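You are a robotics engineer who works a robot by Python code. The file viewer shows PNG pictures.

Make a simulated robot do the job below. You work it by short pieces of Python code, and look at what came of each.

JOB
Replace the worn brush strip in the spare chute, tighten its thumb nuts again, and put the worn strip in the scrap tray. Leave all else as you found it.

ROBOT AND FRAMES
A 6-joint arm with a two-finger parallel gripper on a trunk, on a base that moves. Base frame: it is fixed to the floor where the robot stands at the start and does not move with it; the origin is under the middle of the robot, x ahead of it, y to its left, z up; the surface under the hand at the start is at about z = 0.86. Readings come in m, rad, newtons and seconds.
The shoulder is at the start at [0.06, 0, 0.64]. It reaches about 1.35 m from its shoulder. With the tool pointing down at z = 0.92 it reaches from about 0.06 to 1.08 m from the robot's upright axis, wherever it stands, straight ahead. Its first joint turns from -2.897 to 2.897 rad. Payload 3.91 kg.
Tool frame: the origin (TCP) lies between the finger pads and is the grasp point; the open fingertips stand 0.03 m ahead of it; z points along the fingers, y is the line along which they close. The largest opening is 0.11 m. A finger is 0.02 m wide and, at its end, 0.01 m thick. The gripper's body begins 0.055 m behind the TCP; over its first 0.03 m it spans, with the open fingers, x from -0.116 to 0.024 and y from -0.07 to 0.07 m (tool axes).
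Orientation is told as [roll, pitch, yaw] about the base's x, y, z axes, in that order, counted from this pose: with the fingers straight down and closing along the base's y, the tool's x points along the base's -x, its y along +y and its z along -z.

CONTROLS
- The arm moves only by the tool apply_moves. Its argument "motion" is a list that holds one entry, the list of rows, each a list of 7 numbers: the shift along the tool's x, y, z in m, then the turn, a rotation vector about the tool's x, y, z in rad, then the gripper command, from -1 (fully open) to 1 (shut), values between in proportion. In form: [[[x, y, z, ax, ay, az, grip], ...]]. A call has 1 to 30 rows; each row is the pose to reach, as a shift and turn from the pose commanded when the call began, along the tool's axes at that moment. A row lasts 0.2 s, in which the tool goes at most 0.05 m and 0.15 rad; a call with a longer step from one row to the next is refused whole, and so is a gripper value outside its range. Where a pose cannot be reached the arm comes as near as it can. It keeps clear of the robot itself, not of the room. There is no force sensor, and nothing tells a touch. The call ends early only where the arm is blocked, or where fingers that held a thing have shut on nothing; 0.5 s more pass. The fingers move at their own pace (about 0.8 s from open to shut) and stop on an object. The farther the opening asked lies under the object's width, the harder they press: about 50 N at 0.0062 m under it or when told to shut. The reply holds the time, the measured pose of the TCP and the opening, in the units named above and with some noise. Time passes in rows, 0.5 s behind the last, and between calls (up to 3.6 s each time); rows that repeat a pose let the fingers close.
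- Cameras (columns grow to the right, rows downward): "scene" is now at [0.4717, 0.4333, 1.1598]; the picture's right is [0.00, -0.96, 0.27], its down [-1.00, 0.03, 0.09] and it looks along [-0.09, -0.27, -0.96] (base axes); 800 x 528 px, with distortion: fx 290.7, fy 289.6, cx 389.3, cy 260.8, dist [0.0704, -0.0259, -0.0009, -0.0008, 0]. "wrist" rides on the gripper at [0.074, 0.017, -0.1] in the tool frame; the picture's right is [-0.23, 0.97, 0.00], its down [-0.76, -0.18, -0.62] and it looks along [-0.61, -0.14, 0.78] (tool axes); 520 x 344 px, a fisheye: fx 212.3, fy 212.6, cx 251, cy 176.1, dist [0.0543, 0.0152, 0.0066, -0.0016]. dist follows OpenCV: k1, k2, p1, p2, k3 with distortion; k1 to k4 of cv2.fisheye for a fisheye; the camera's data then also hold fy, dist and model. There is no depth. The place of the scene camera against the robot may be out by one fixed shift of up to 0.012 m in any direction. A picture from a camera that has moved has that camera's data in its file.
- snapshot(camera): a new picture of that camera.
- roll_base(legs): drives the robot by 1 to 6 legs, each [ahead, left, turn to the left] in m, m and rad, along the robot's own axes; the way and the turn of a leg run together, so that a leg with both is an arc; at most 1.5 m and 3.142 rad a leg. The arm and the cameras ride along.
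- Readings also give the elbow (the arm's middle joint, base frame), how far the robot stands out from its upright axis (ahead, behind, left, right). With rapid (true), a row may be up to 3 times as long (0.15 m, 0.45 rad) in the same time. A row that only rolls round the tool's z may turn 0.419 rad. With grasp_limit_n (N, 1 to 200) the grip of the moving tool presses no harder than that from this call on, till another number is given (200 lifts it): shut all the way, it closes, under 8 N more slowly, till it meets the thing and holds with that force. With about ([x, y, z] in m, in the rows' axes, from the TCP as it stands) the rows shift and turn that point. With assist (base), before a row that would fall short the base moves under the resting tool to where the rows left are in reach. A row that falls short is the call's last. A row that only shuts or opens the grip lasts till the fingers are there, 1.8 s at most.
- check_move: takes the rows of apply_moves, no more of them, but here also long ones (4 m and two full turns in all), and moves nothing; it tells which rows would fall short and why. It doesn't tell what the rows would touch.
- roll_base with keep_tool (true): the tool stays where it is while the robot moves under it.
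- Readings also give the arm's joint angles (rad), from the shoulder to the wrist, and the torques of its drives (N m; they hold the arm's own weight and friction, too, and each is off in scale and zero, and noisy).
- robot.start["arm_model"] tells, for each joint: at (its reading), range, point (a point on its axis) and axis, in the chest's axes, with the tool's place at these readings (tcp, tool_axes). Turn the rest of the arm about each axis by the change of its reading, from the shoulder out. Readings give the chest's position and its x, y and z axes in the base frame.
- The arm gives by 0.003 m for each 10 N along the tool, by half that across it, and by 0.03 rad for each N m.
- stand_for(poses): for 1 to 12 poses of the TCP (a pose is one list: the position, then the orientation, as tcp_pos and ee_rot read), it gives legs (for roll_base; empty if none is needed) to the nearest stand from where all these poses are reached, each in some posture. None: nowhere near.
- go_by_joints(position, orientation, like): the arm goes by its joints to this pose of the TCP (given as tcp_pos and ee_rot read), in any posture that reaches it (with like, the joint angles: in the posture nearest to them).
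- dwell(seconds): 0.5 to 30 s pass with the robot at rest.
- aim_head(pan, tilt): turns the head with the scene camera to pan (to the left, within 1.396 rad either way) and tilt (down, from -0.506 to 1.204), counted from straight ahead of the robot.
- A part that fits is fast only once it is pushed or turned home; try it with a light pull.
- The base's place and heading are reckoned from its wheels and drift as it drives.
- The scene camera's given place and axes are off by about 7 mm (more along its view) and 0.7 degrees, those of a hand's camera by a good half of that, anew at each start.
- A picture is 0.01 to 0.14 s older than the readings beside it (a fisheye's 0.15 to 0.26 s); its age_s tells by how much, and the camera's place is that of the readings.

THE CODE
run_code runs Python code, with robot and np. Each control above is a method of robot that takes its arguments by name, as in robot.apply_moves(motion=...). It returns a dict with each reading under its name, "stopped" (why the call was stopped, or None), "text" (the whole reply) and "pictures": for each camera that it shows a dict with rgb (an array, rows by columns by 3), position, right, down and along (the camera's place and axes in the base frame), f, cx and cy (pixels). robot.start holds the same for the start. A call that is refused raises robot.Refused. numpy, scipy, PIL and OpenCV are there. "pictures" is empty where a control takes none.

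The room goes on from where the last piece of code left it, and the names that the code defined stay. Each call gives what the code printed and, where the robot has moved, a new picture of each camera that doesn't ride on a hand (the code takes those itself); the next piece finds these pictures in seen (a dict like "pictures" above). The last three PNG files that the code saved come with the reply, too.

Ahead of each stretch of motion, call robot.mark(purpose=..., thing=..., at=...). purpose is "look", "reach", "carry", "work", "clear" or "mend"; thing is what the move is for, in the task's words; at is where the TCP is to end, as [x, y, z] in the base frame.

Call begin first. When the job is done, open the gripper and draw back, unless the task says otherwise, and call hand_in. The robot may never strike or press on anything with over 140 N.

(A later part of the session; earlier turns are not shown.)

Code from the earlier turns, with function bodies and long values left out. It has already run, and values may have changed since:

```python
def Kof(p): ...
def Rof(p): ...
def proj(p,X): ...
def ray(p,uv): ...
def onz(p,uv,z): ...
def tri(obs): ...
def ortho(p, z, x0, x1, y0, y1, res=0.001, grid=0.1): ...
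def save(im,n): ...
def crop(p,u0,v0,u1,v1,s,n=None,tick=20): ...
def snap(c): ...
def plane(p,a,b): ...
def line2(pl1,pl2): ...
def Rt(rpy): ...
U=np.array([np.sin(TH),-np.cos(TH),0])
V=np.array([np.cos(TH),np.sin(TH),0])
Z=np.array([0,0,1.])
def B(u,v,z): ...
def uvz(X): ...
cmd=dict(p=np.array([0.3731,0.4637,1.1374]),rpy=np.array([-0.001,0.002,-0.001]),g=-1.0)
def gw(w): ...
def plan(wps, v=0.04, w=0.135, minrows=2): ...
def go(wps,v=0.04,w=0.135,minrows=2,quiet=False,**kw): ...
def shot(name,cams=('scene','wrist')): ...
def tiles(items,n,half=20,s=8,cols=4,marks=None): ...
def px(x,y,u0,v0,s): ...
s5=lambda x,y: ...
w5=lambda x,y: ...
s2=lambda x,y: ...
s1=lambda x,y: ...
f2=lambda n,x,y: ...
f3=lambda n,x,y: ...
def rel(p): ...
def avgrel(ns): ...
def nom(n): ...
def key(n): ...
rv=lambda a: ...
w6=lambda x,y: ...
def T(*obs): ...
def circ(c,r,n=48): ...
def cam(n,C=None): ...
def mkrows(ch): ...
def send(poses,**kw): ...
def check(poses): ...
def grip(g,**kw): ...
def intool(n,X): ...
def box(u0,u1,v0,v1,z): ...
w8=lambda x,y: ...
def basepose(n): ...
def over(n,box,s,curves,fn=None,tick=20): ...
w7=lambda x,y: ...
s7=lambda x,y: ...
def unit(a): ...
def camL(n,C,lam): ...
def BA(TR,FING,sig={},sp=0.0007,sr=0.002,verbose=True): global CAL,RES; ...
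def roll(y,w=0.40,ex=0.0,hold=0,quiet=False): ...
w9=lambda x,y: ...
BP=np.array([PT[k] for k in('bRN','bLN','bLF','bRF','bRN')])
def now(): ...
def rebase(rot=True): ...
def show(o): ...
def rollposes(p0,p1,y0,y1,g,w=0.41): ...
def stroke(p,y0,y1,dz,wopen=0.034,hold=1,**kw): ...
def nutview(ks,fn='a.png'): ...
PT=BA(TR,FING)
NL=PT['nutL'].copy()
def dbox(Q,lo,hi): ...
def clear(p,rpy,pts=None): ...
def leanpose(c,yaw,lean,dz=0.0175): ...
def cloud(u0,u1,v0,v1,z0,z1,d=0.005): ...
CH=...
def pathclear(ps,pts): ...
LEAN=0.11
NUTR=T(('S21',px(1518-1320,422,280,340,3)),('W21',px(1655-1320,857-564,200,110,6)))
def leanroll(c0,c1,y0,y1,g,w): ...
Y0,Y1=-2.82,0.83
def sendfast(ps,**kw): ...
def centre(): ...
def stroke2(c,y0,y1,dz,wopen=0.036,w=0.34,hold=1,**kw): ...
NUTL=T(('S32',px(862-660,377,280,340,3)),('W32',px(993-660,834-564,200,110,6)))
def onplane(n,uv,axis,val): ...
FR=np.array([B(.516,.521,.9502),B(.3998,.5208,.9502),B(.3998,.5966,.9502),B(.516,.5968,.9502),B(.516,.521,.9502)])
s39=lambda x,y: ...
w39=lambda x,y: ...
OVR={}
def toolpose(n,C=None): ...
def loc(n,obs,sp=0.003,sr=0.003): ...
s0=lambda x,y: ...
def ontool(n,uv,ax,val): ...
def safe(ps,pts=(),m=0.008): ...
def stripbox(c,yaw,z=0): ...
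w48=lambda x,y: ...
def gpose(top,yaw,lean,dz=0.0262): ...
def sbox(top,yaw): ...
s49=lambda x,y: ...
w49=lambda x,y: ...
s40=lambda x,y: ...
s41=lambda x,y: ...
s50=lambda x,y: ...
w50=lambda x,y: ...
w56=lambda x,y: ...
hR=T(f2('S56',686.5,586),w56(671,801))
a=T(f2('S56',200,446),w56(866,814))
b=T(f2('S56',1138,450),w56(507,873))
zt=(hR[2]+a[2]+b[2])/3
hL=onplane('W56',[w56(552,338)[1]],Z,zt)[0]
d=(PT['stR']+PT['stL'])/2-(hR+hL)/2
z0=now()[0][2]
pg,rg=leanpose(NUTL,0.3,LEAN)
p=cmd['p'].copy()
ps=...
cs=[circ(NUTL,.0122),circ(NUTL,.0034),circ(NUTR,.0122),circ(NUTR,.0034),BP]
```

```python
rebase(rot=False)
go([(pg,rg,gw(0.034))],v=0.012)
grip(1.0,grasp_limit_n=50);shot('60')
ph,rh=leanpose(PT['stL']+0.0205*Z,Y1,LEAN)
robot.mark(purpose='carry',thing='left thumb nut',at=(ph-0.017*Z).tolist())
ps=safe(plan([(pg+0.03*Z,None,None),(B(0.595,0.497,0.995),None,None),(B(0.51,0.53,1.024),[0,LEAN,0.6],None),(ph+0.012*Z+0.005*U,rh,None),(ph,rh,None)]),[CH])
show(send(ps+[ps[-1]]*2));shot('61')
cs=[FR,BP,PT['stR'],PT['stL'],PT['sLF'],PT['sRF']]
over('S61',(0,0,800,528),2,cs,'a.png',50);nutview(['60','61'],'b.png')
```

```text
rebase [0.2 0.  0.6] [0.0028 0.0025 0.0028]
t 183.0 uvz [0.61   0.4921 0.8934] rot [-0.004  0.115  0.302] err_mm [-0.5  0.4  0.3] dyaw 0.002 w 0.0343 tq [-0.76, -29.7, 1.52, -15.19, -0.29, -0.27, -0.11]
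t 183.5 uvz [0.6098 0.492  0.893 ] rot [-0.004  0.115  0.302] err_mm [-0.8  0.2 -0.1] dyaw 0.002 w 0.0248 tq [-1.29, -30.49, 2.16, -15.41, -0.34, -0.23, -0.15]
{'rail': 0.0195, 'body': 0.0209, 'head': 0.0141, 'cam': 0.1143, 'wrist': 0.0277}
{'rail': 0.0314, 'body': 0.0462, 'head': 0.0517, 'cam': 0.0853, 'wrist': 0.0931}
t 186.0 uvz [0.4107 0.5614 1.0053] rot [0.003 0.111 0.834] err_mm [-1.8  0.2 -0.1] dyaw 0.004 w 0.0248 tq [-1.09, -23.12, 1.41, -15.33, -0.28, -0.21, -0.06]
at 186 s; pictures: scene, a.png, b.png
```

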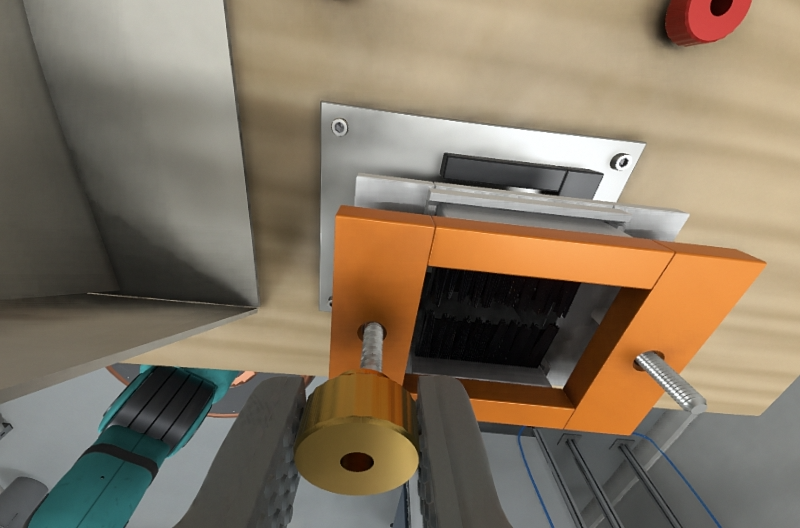

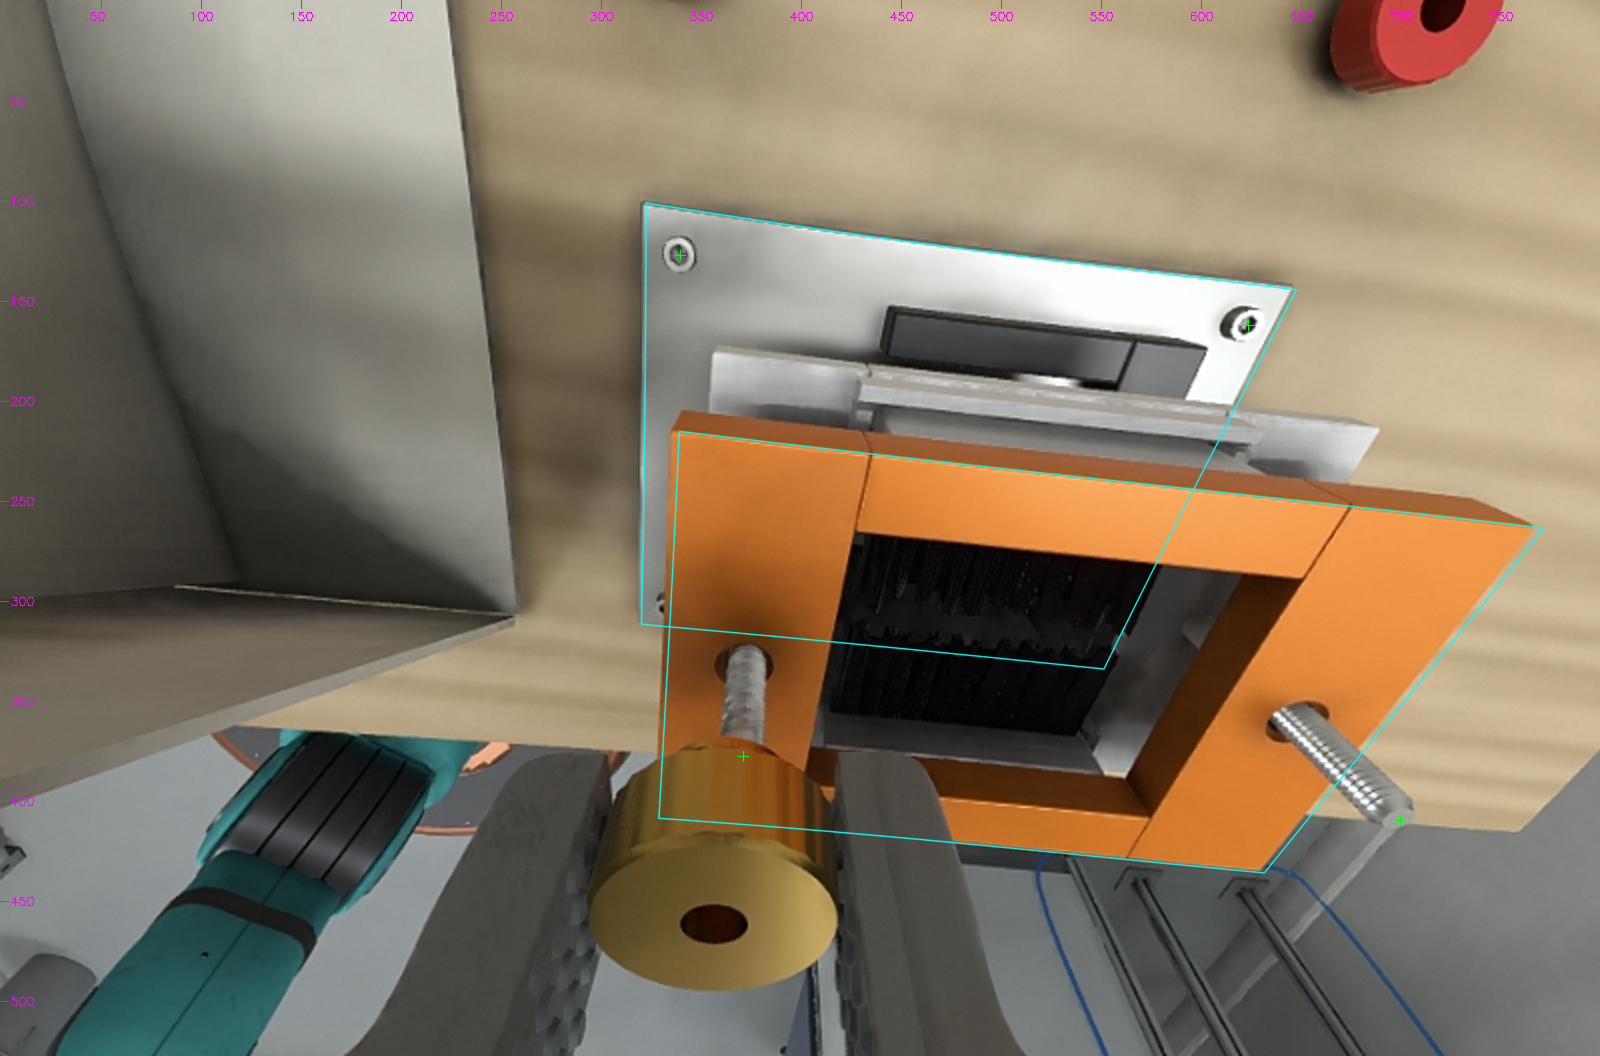

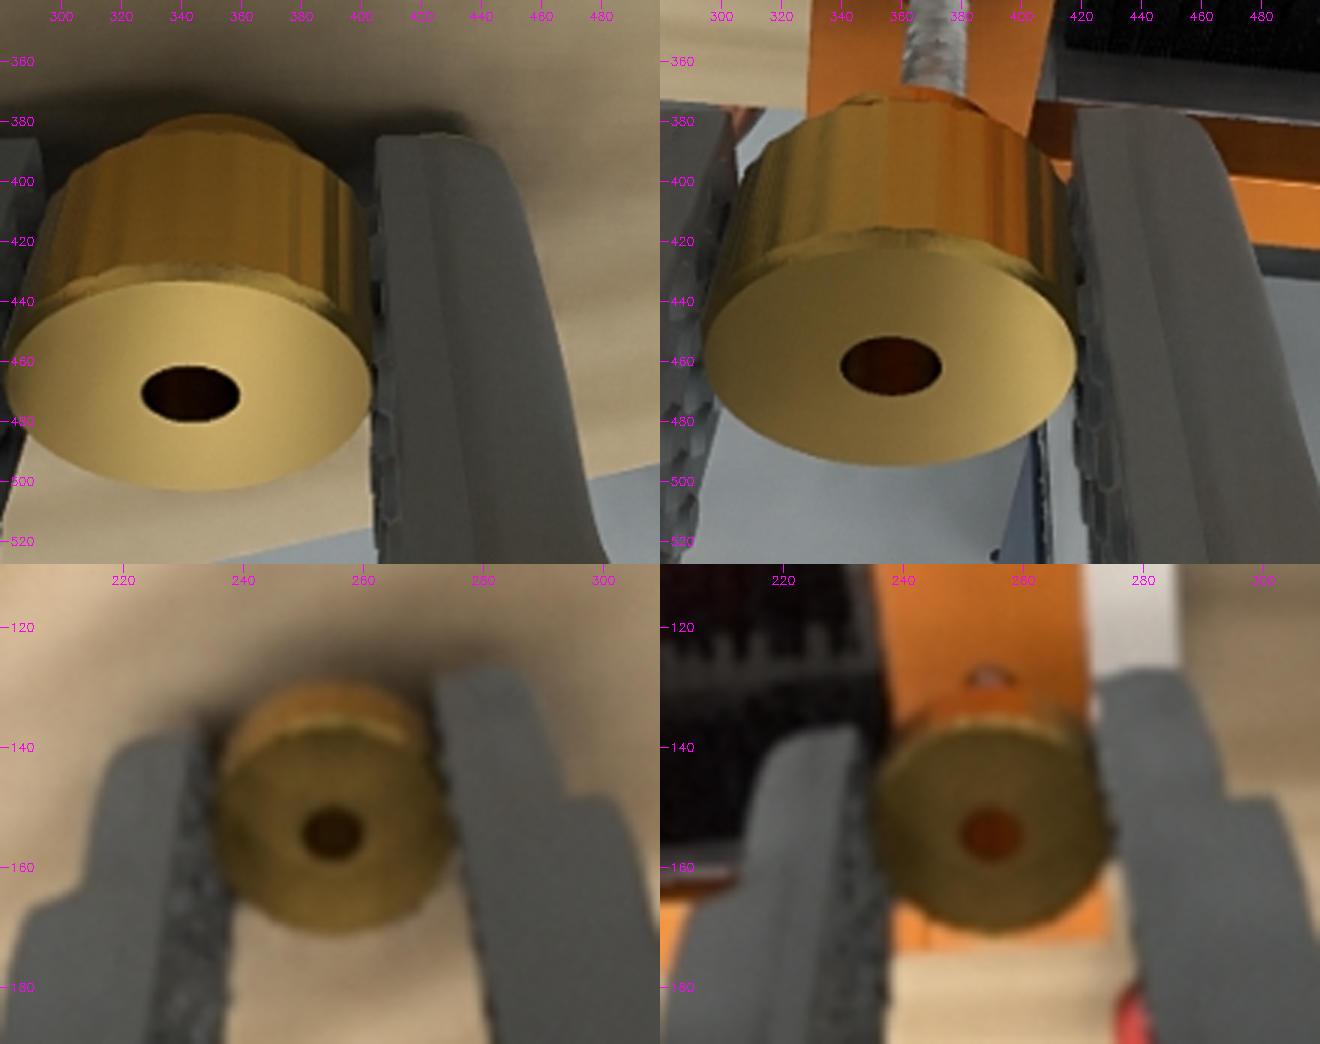

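```python
X=T(('S61',px(891-660,366,280,340,3)),('W61',px(993-660,834-564,200,110,6)));print(intool('S61',X))
rebase(rot=False)
z0=now()[0][2]
go([(ph-0.001*Z,rh,None),(ph-0.009*Z,rh,None)],v=0.004)
assert z0-now()[0][2]>0.0078
go([leanpose(NL+0.0035*Z,Y1,LEAN)+(None,)],v=0.005);shot('62')
nutview(['29','62'])
```

```text
uvz [0.4109 0.5592 0.9881] res [[-0.1, -0.0], [-0.0, 0.0]]
[0.0003 0.     0.0173]
rebase [-1.8  0.2 -0.1] [0.0027 0.001  0.0037]
t 187.4 uvz [0.4132 0.5616 0.9969] rot [0.004 0.111 0.834] err_mm [0.7 0.4 0.5] dyaw 0.004 w 0.0248 tq [0.25, -21.88, 2.1, -15.32, -0.57, -0.53, -0.14]
t 188.4 uvz [0.4123 0.5615 0.988 ] rot [0.003 0.111 0.833] err_mm [-0.1  0.4  0.7] dyaw 0.003 w 0.0248 tq [0.1, -20.47, 1.67, -14.52, -0.58, -0.14, -0.11]
at 188 s; pictures: scene, a.png
```

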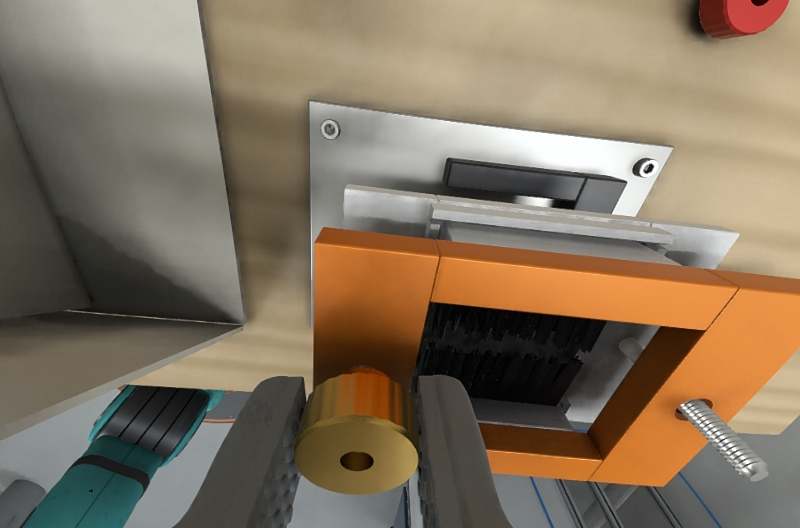

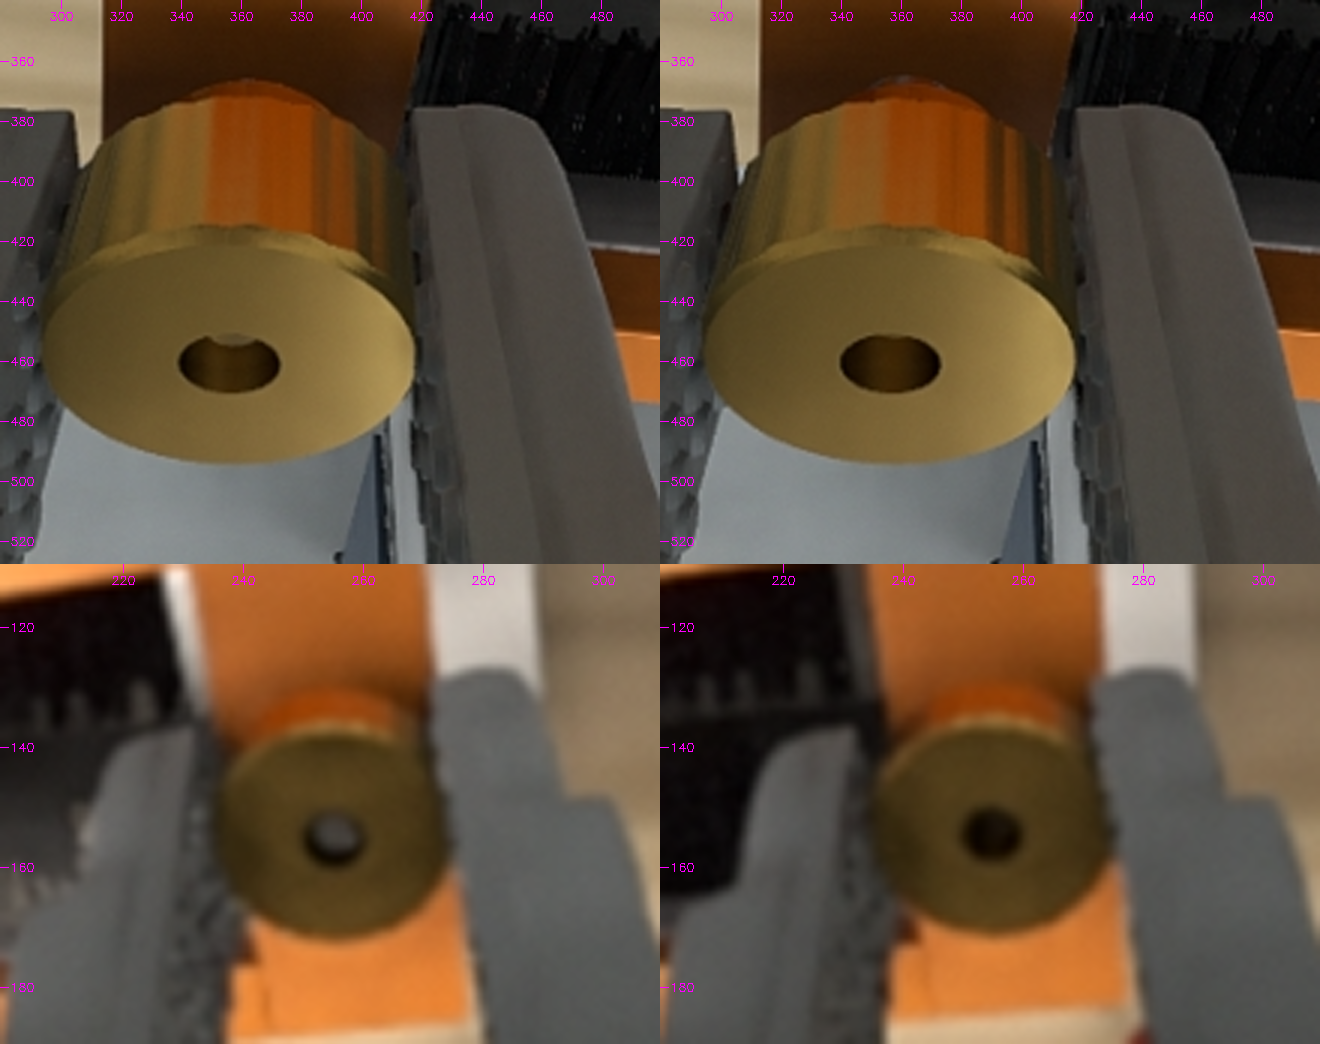

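```python
robot.mark(purpose='work',thing='left thumb nut',at=leanpose(NL,Y0,LEAN)[0].tolist())
ps=[leanpose(NL+0.0022*Z,Y1,LEAN)+(1.0,)]+leanroll(NL+0.0022*Z,NL+0.0013*Z,Y1,Y0,1.0,0.3)
show(send(ps+[ps[-1]]));shot('63')
nutview(['62','63'])
```

```text
t 191.9 uvz [0.4119 0.5559 0.9873] rot [ 0.004  0.114 -2.816] err_mm [ 0.1 -0.5  2.3] dyaw 0.004 w 0.0248 tq [-0.68, -17.65, 1.31, -12.97, -0.74, -0.23, -0.12]
at 192 s; pictures: scene, a.png
```

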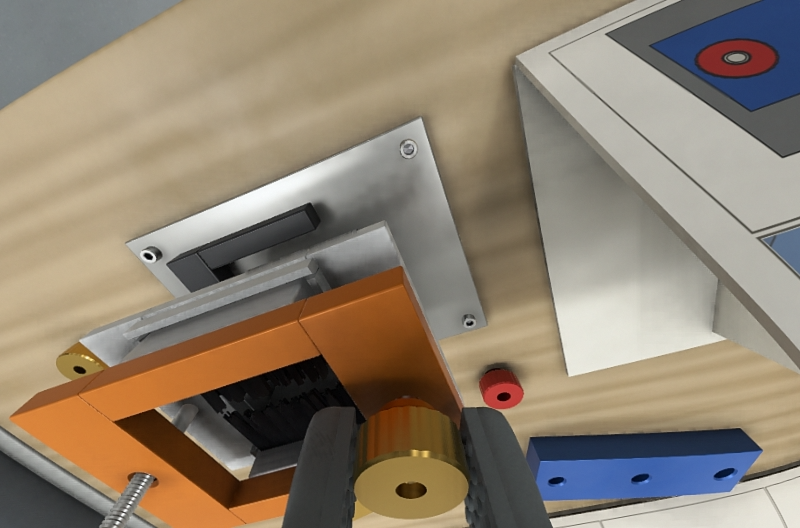

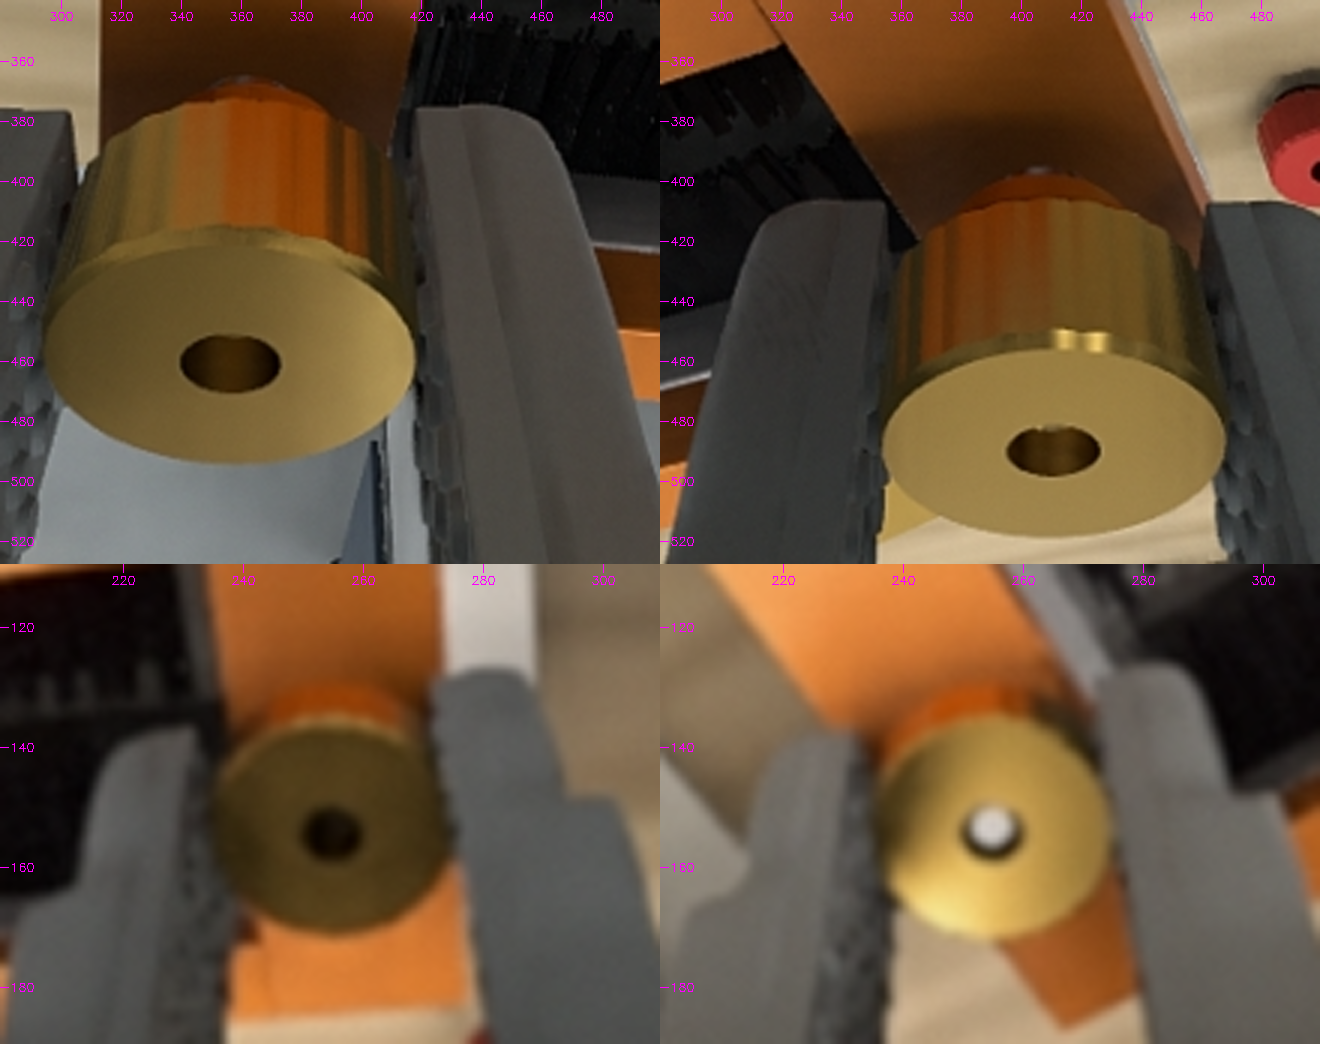

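```python
ks=[]
for i in range(5):
    h=0.0037-0.00058*i
    o=stroke2(NL+(h-0.0004)*Z,Y1,Y0,-0.0009);k=str(64+i);shot(k);ks.append(k)
    if abs(o['joint torques'][6]+0.13)>0.15: print('torque!');break
nutview(ks[::2])
```

```text
t 199.0 uvz [0.412  0.5561 0.9861] rot [-0.     0.111 -2.817] err_mm [ 0.3 -0.3 -0. ] dyaw 0.003 w 0.0244 tq [1.31, -19.19, 1.85, -15.57, -1.12, -0.57, -0.11]
t 205.9 uvz [0.412  0.5559 0.9859] rot [ 0.001  0.112 -2.819] err_mm [ 0.2 -0.5  0.4] dyaw 0.001 w 0.0247 tq [1.48, -18.4, 1.19, -15.61, -0.94, -0.44, -0.09]
t 212.8 uvz [0.4122 0.5565 0.9848] rot [ 0.003  0.113 -2.814] err_mm [ 0.4  0.1 -0.1] dyaw 0.006 w 0.0245 tq [1.47, -20.8, 2.08, -14.46, -1.21, 0.16, -0.18]
t 219.9 uvz [0.4121 0.5564 0.985 ] rot [ 0.002  0.114 -2.814] err_mm [0.4 0.  0.7] dyaw 0.006 w 0.0248 tq [1.56, -19.35, 1.65, -13.88, -1.25, 0.21, -0.07]
t 226.7 uvz [0.4121 0.5563 0.9843] rot [ 0.002  0.112 -2.816] err_mm [ 0.3 -0.1  0.5] dyaw 0.004 w 0.0248 tq [0.66, -19.4, 1.53, -16.2, -1.11, -0.42, -0.1]
at 227 s; pictures: scene, a.png
```

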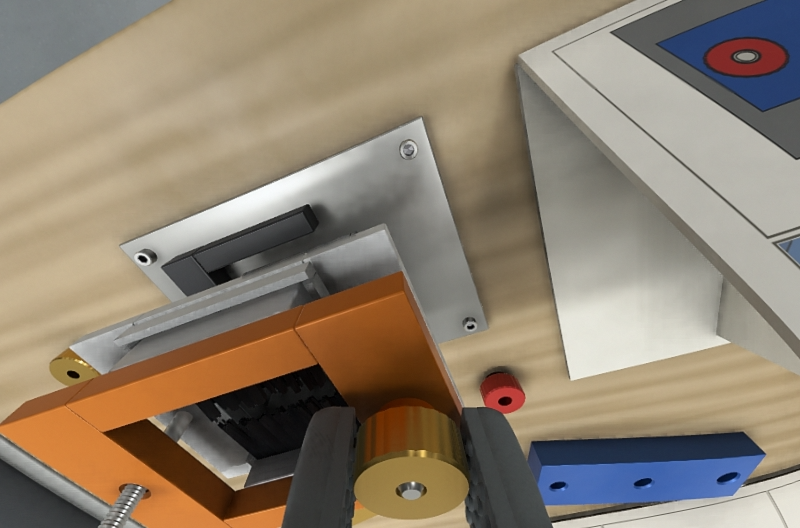

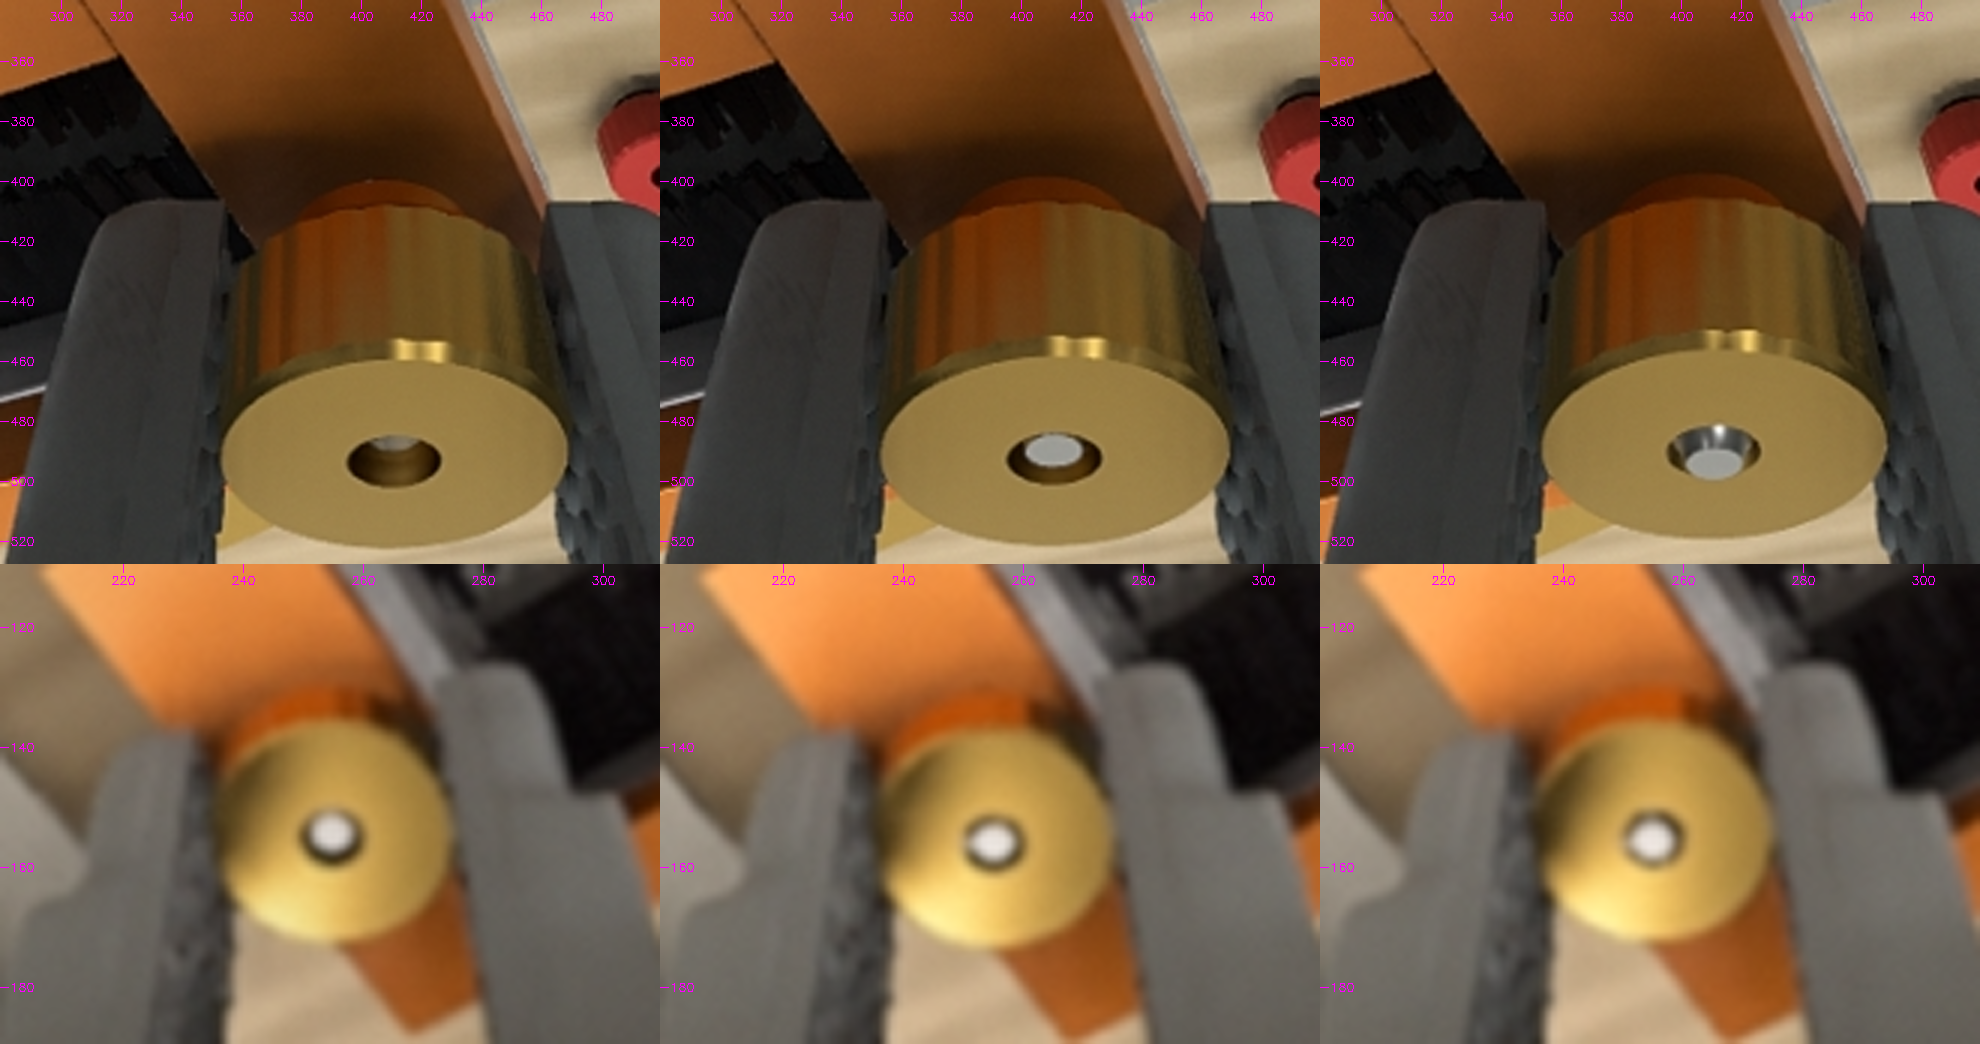

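```python
tiles([('S23',(410,497)),('S66',(411,492)),('S68',(411,490))],'a.png',half=20,s=14,cols=3)
```

```text
at 227 s; pictures: a.png
```

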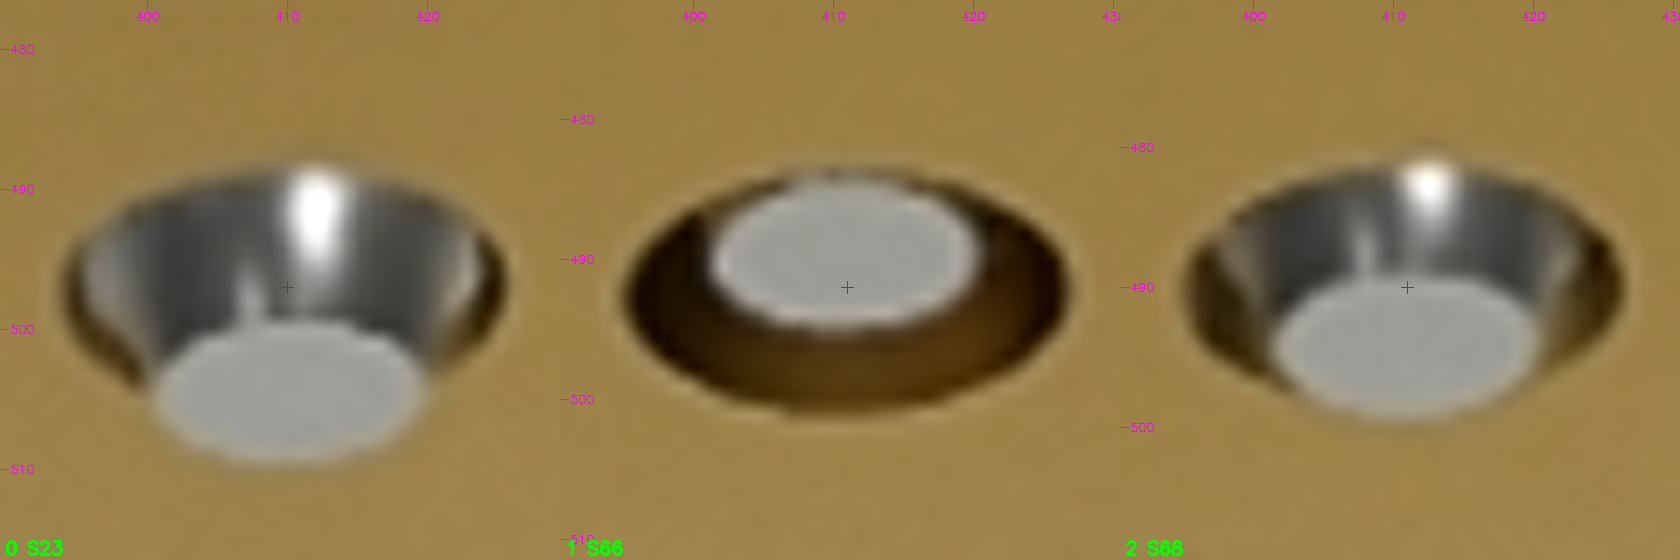

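```python
o=stroke2(NL+0.0002*Z,Y1,Y1-3.0,-0.0008)
c=centre()
print(check([leanpose(c,y,LEAN)+(1.0,) for y in(-2.5,-2.8,-2.85,-2.9)]))
while o['joint torques'][6]<0.2 and cmd['rpy'][2]>Y0+0.01:
    o=send([leanpose(c,max(Y0,cmd['rpy'][2]-0.13),LEAN)+(1.0,)]);show(o)
shot('69');tiles([('S23',(410,497)),('S68',(411,490)),('S69',(405,494))],'a.png',half=20,s=14,cols=3)
```

```text
t 233.4 uvz [0.4137 0.5564 0.9832] rot [ 0.001  0.112 -2.168] err_mm [0.4 0.1 0. ] dyaw 0.002 w 0.0247 tq [3.42, -20.7, 1.7, -14.9, -1.42, -0.27, -0.07]
every row is in reach
t 234.2 uvz [0.4134 0.5564 0.9832] rot [ 0.001  0.113 -2.298] err_mm [0.4 0.1 0.1] dyaw 0.002 w 0.0247 tq [2.38, -20.73, 1.74, -14.36, -1.42, -0.01, -0.1]
t 235.0 uvz [0.4131 0.5563 0.9831] rot [ 0.001  0.113 -2.427] err_mm [ 0.4  0.1 -0. ] dyaw 0.003 w 0.0247 tq [2.2, -20.35, 1.4, -14.82, -1.32, -0.03, -0.13]
t 235.8 uvz [0.4128 0.5563 0.9831] rot [ 0.001  0.113 -2.557] err_mm [ 0.4  0.  -0. ] dyaw 0.003 w 0.0247 tq [1.03, -20.81, 1.58, -14.74, -1.22, 0.15, -0.13]
t 236.6 uvz [0.4124 0.5563 0.983 ] rot [ 0.001  0.113 -2.687] err_mm [ 0.4 -0.  -0.1] dyaw 0.003 w 0.0247 tq [0.39, -20.97, 1.49, -13.92, -0.81, 0.32, -0.13]
t 237.4 uvz [0.4122 0.5563 0.983 ] rot [ 0.001  0.113 -2.816] err_mm [ 0.4 -0.1 -0.1] dyaw 0.004 w 0.0247 tq [-0.19, -21.18, 1.78, -14.45, -0.89, 0.55, -0.18]
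at 237 s; pictures: scene, a.png
```

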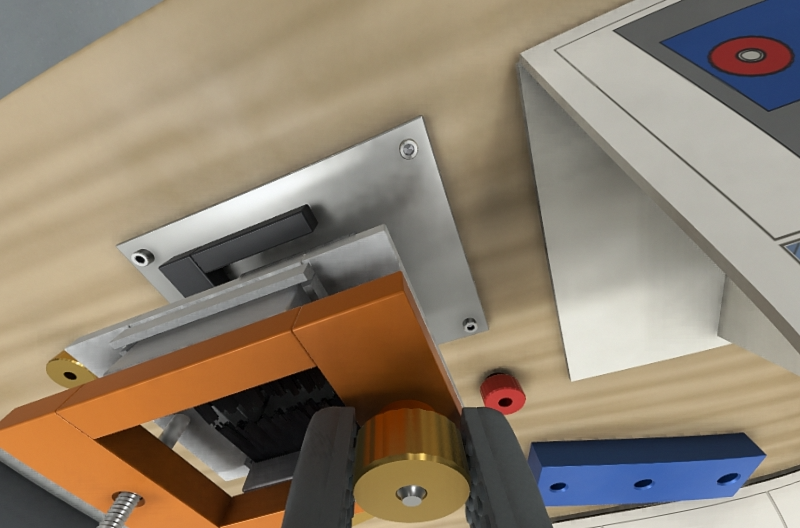

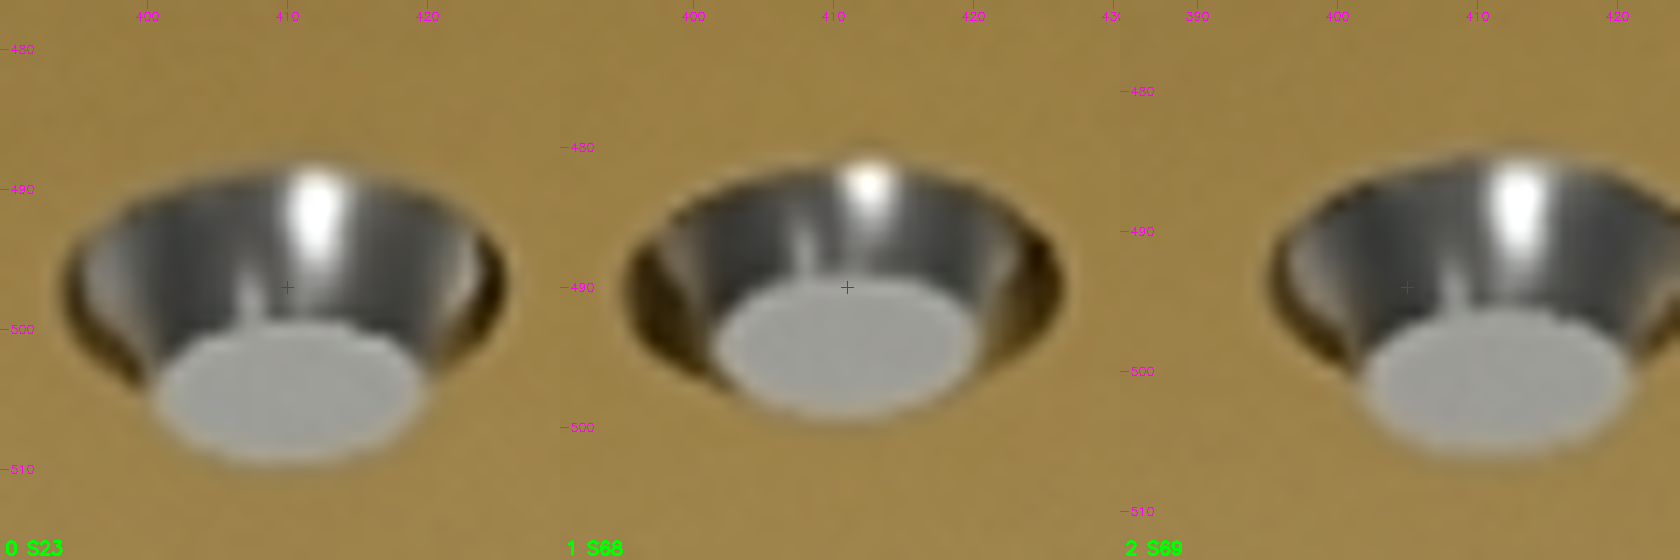

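```python
cs=[FR,BP,circ(PT['stR']-0.0173*Z,0.0048),PT['sLF'],PT['sRN'],PT['sLN']]
save(np.vstack([over('S23',(0,300,520,528),3,cs),over('S69',(0,300,520,528),3,cs)]),'a.png')
save(np.hstack([over('W23',(190,0,440,220),3,cs),over('W69',(190,0,440,220),3,cs)]),'b.png')
```

```text
at 237 s; pictures: a.png, b.png
```

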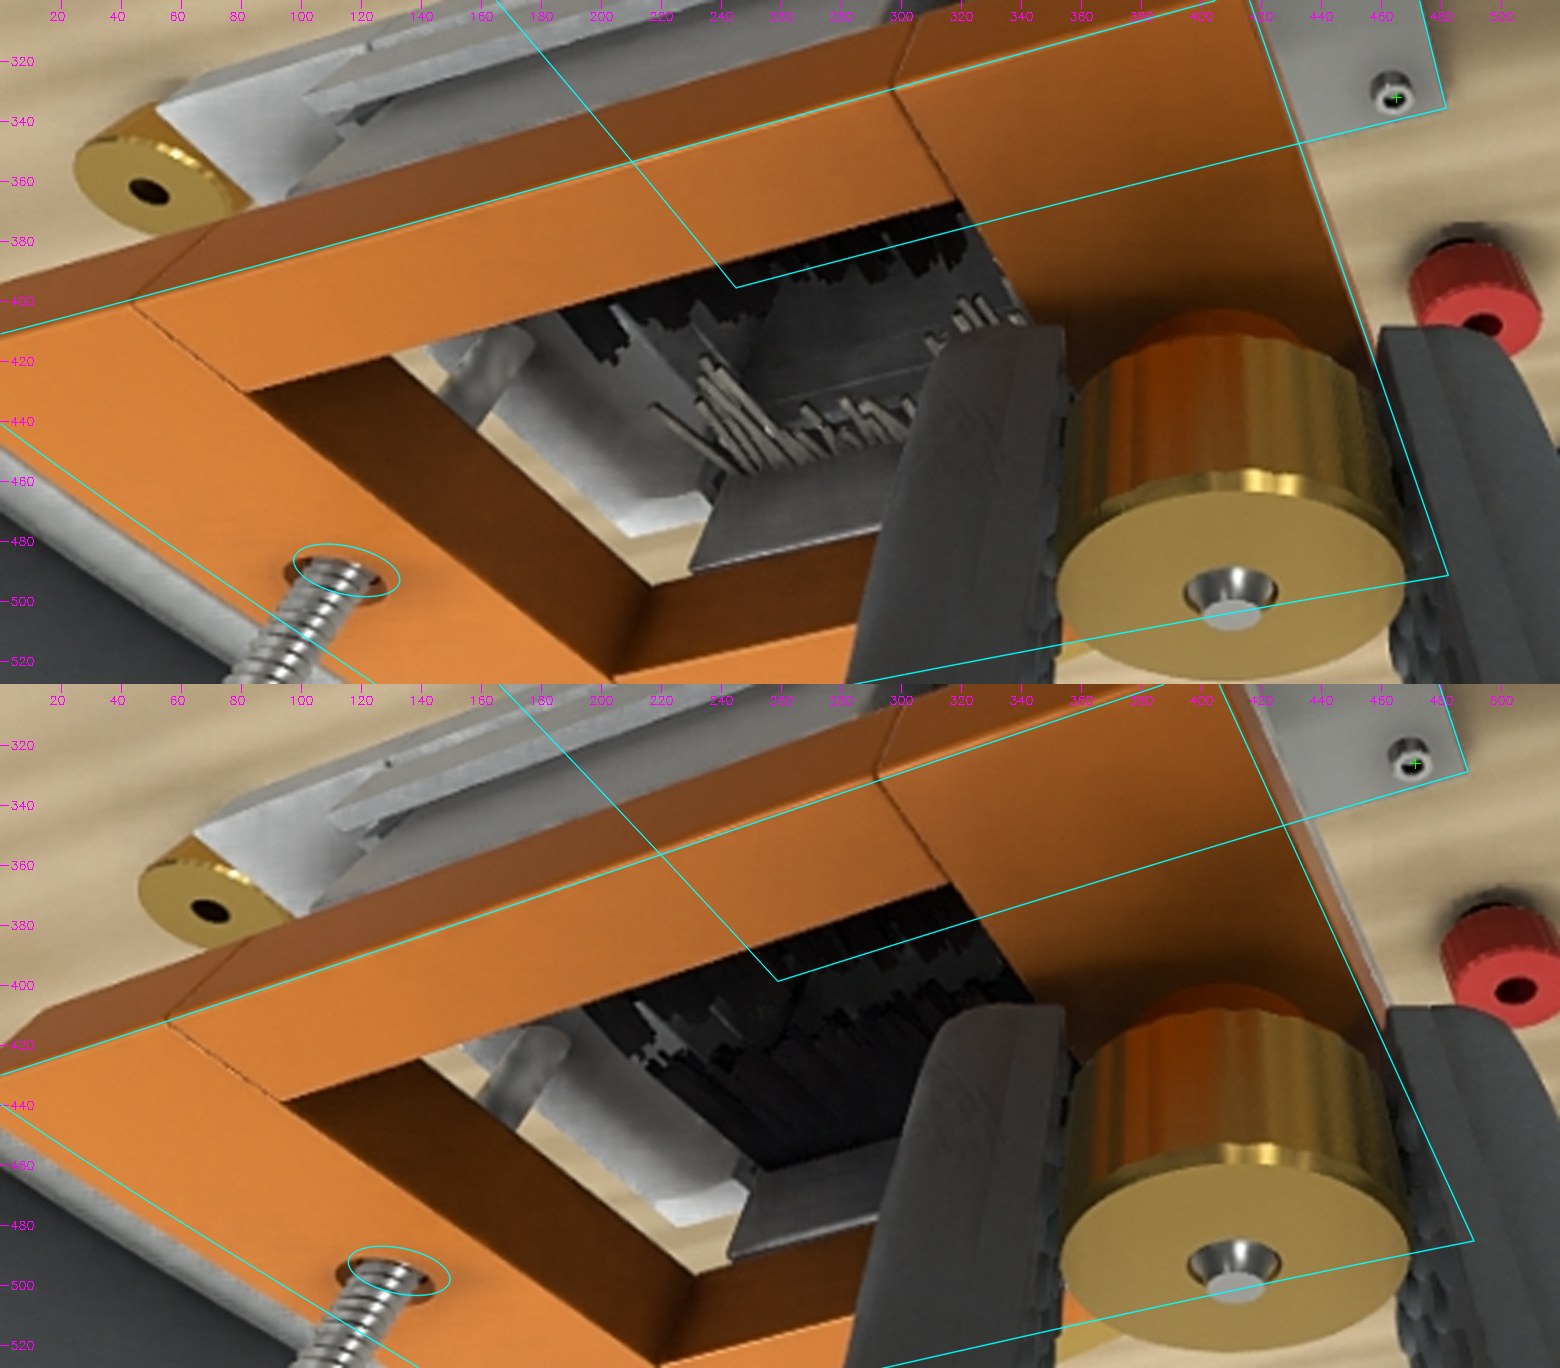

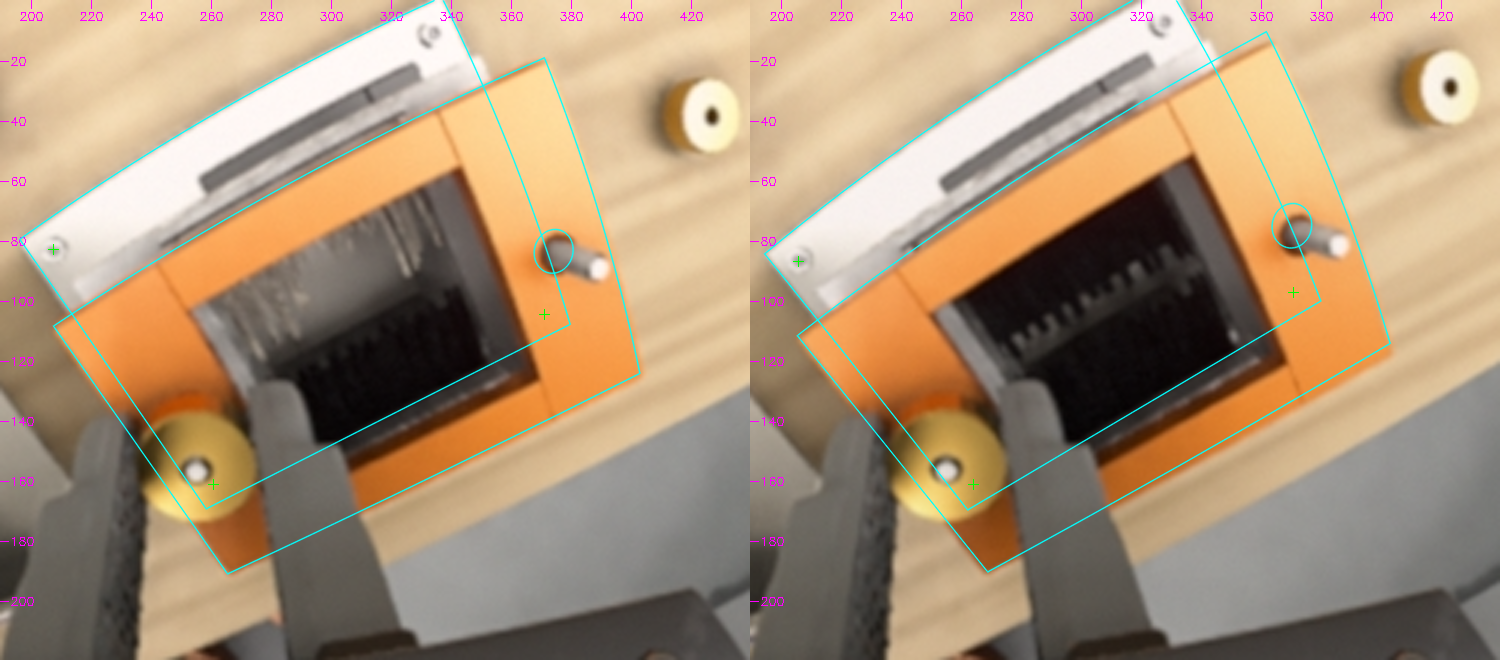

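```python
robot.mark(purpose='clear',thing='left thumb nut',at=(cmd['p']+0.03*Z).tolist())
grip(gw(0.04));shot('70');rebase(rot=False)
NUTR=B(0.6101,0.5512,0.8759)
pg=NUTR+0.0168*Z
robot.mark(purpose='reach',thing='right thumb nut',at=pg.tolist())
p=cmd['p'].copy()
ps=safe(plan([(p+0.018*Z,None,None),(B(0.44,0.555,1.018),[0,0.09,-2.4],None),(B(0.585,0.552,1.0),[0,0.02,-0.7],None),(pg+0.05*Z,-0.05,None),(pg+0.02*Z,0.0,None)]),[CH])
show(send(ps+[ps[-1]]*2));shot('71')
cs=[circ(NUTR,.0122),circ(NUTR,.0034),BP]
over('S71',(200,280,520,528),3,cs,'a.png');over('W71',(150,40,420,250),3,cs,'b.png')
```

```text
t 238.0 uvz [0.4128 0.5545 0.983 ] rot [ 0.     0.113 -2.817] err_mm [ 1.1 -1.9 -0.1] dyaw 0.003 w 0.0398 tq [-1.63, -19.05, 1.68, -15.68, -0.29, -0.21, -0.13]
rebase [ 1.1 -1.9 -0.1] [0.0005 0.0028 0.0026]
{'rail': 0.0207, 'body': 0.0275, 'head': 0.0289, 'cam': 0.0945, 'wrist': 0.0486}
{'rail': 0.0298, 'body': 0.0364, 'head': 0.037, 'cam': 0.0463, 'wrist': 0.0942}
t 243.3 uvz [0.6103 0.5532 0.9134] rot [-0.002  0.005  0.004] err_mm [0.2 2.  0.7] dyaw 0.004 w 0.0398 tq [-0.85, -31.26, 1.82, -15.14, -0.25, -0.4, -0.08]
at 243 s; pictures: scene, a.png, b.png
```

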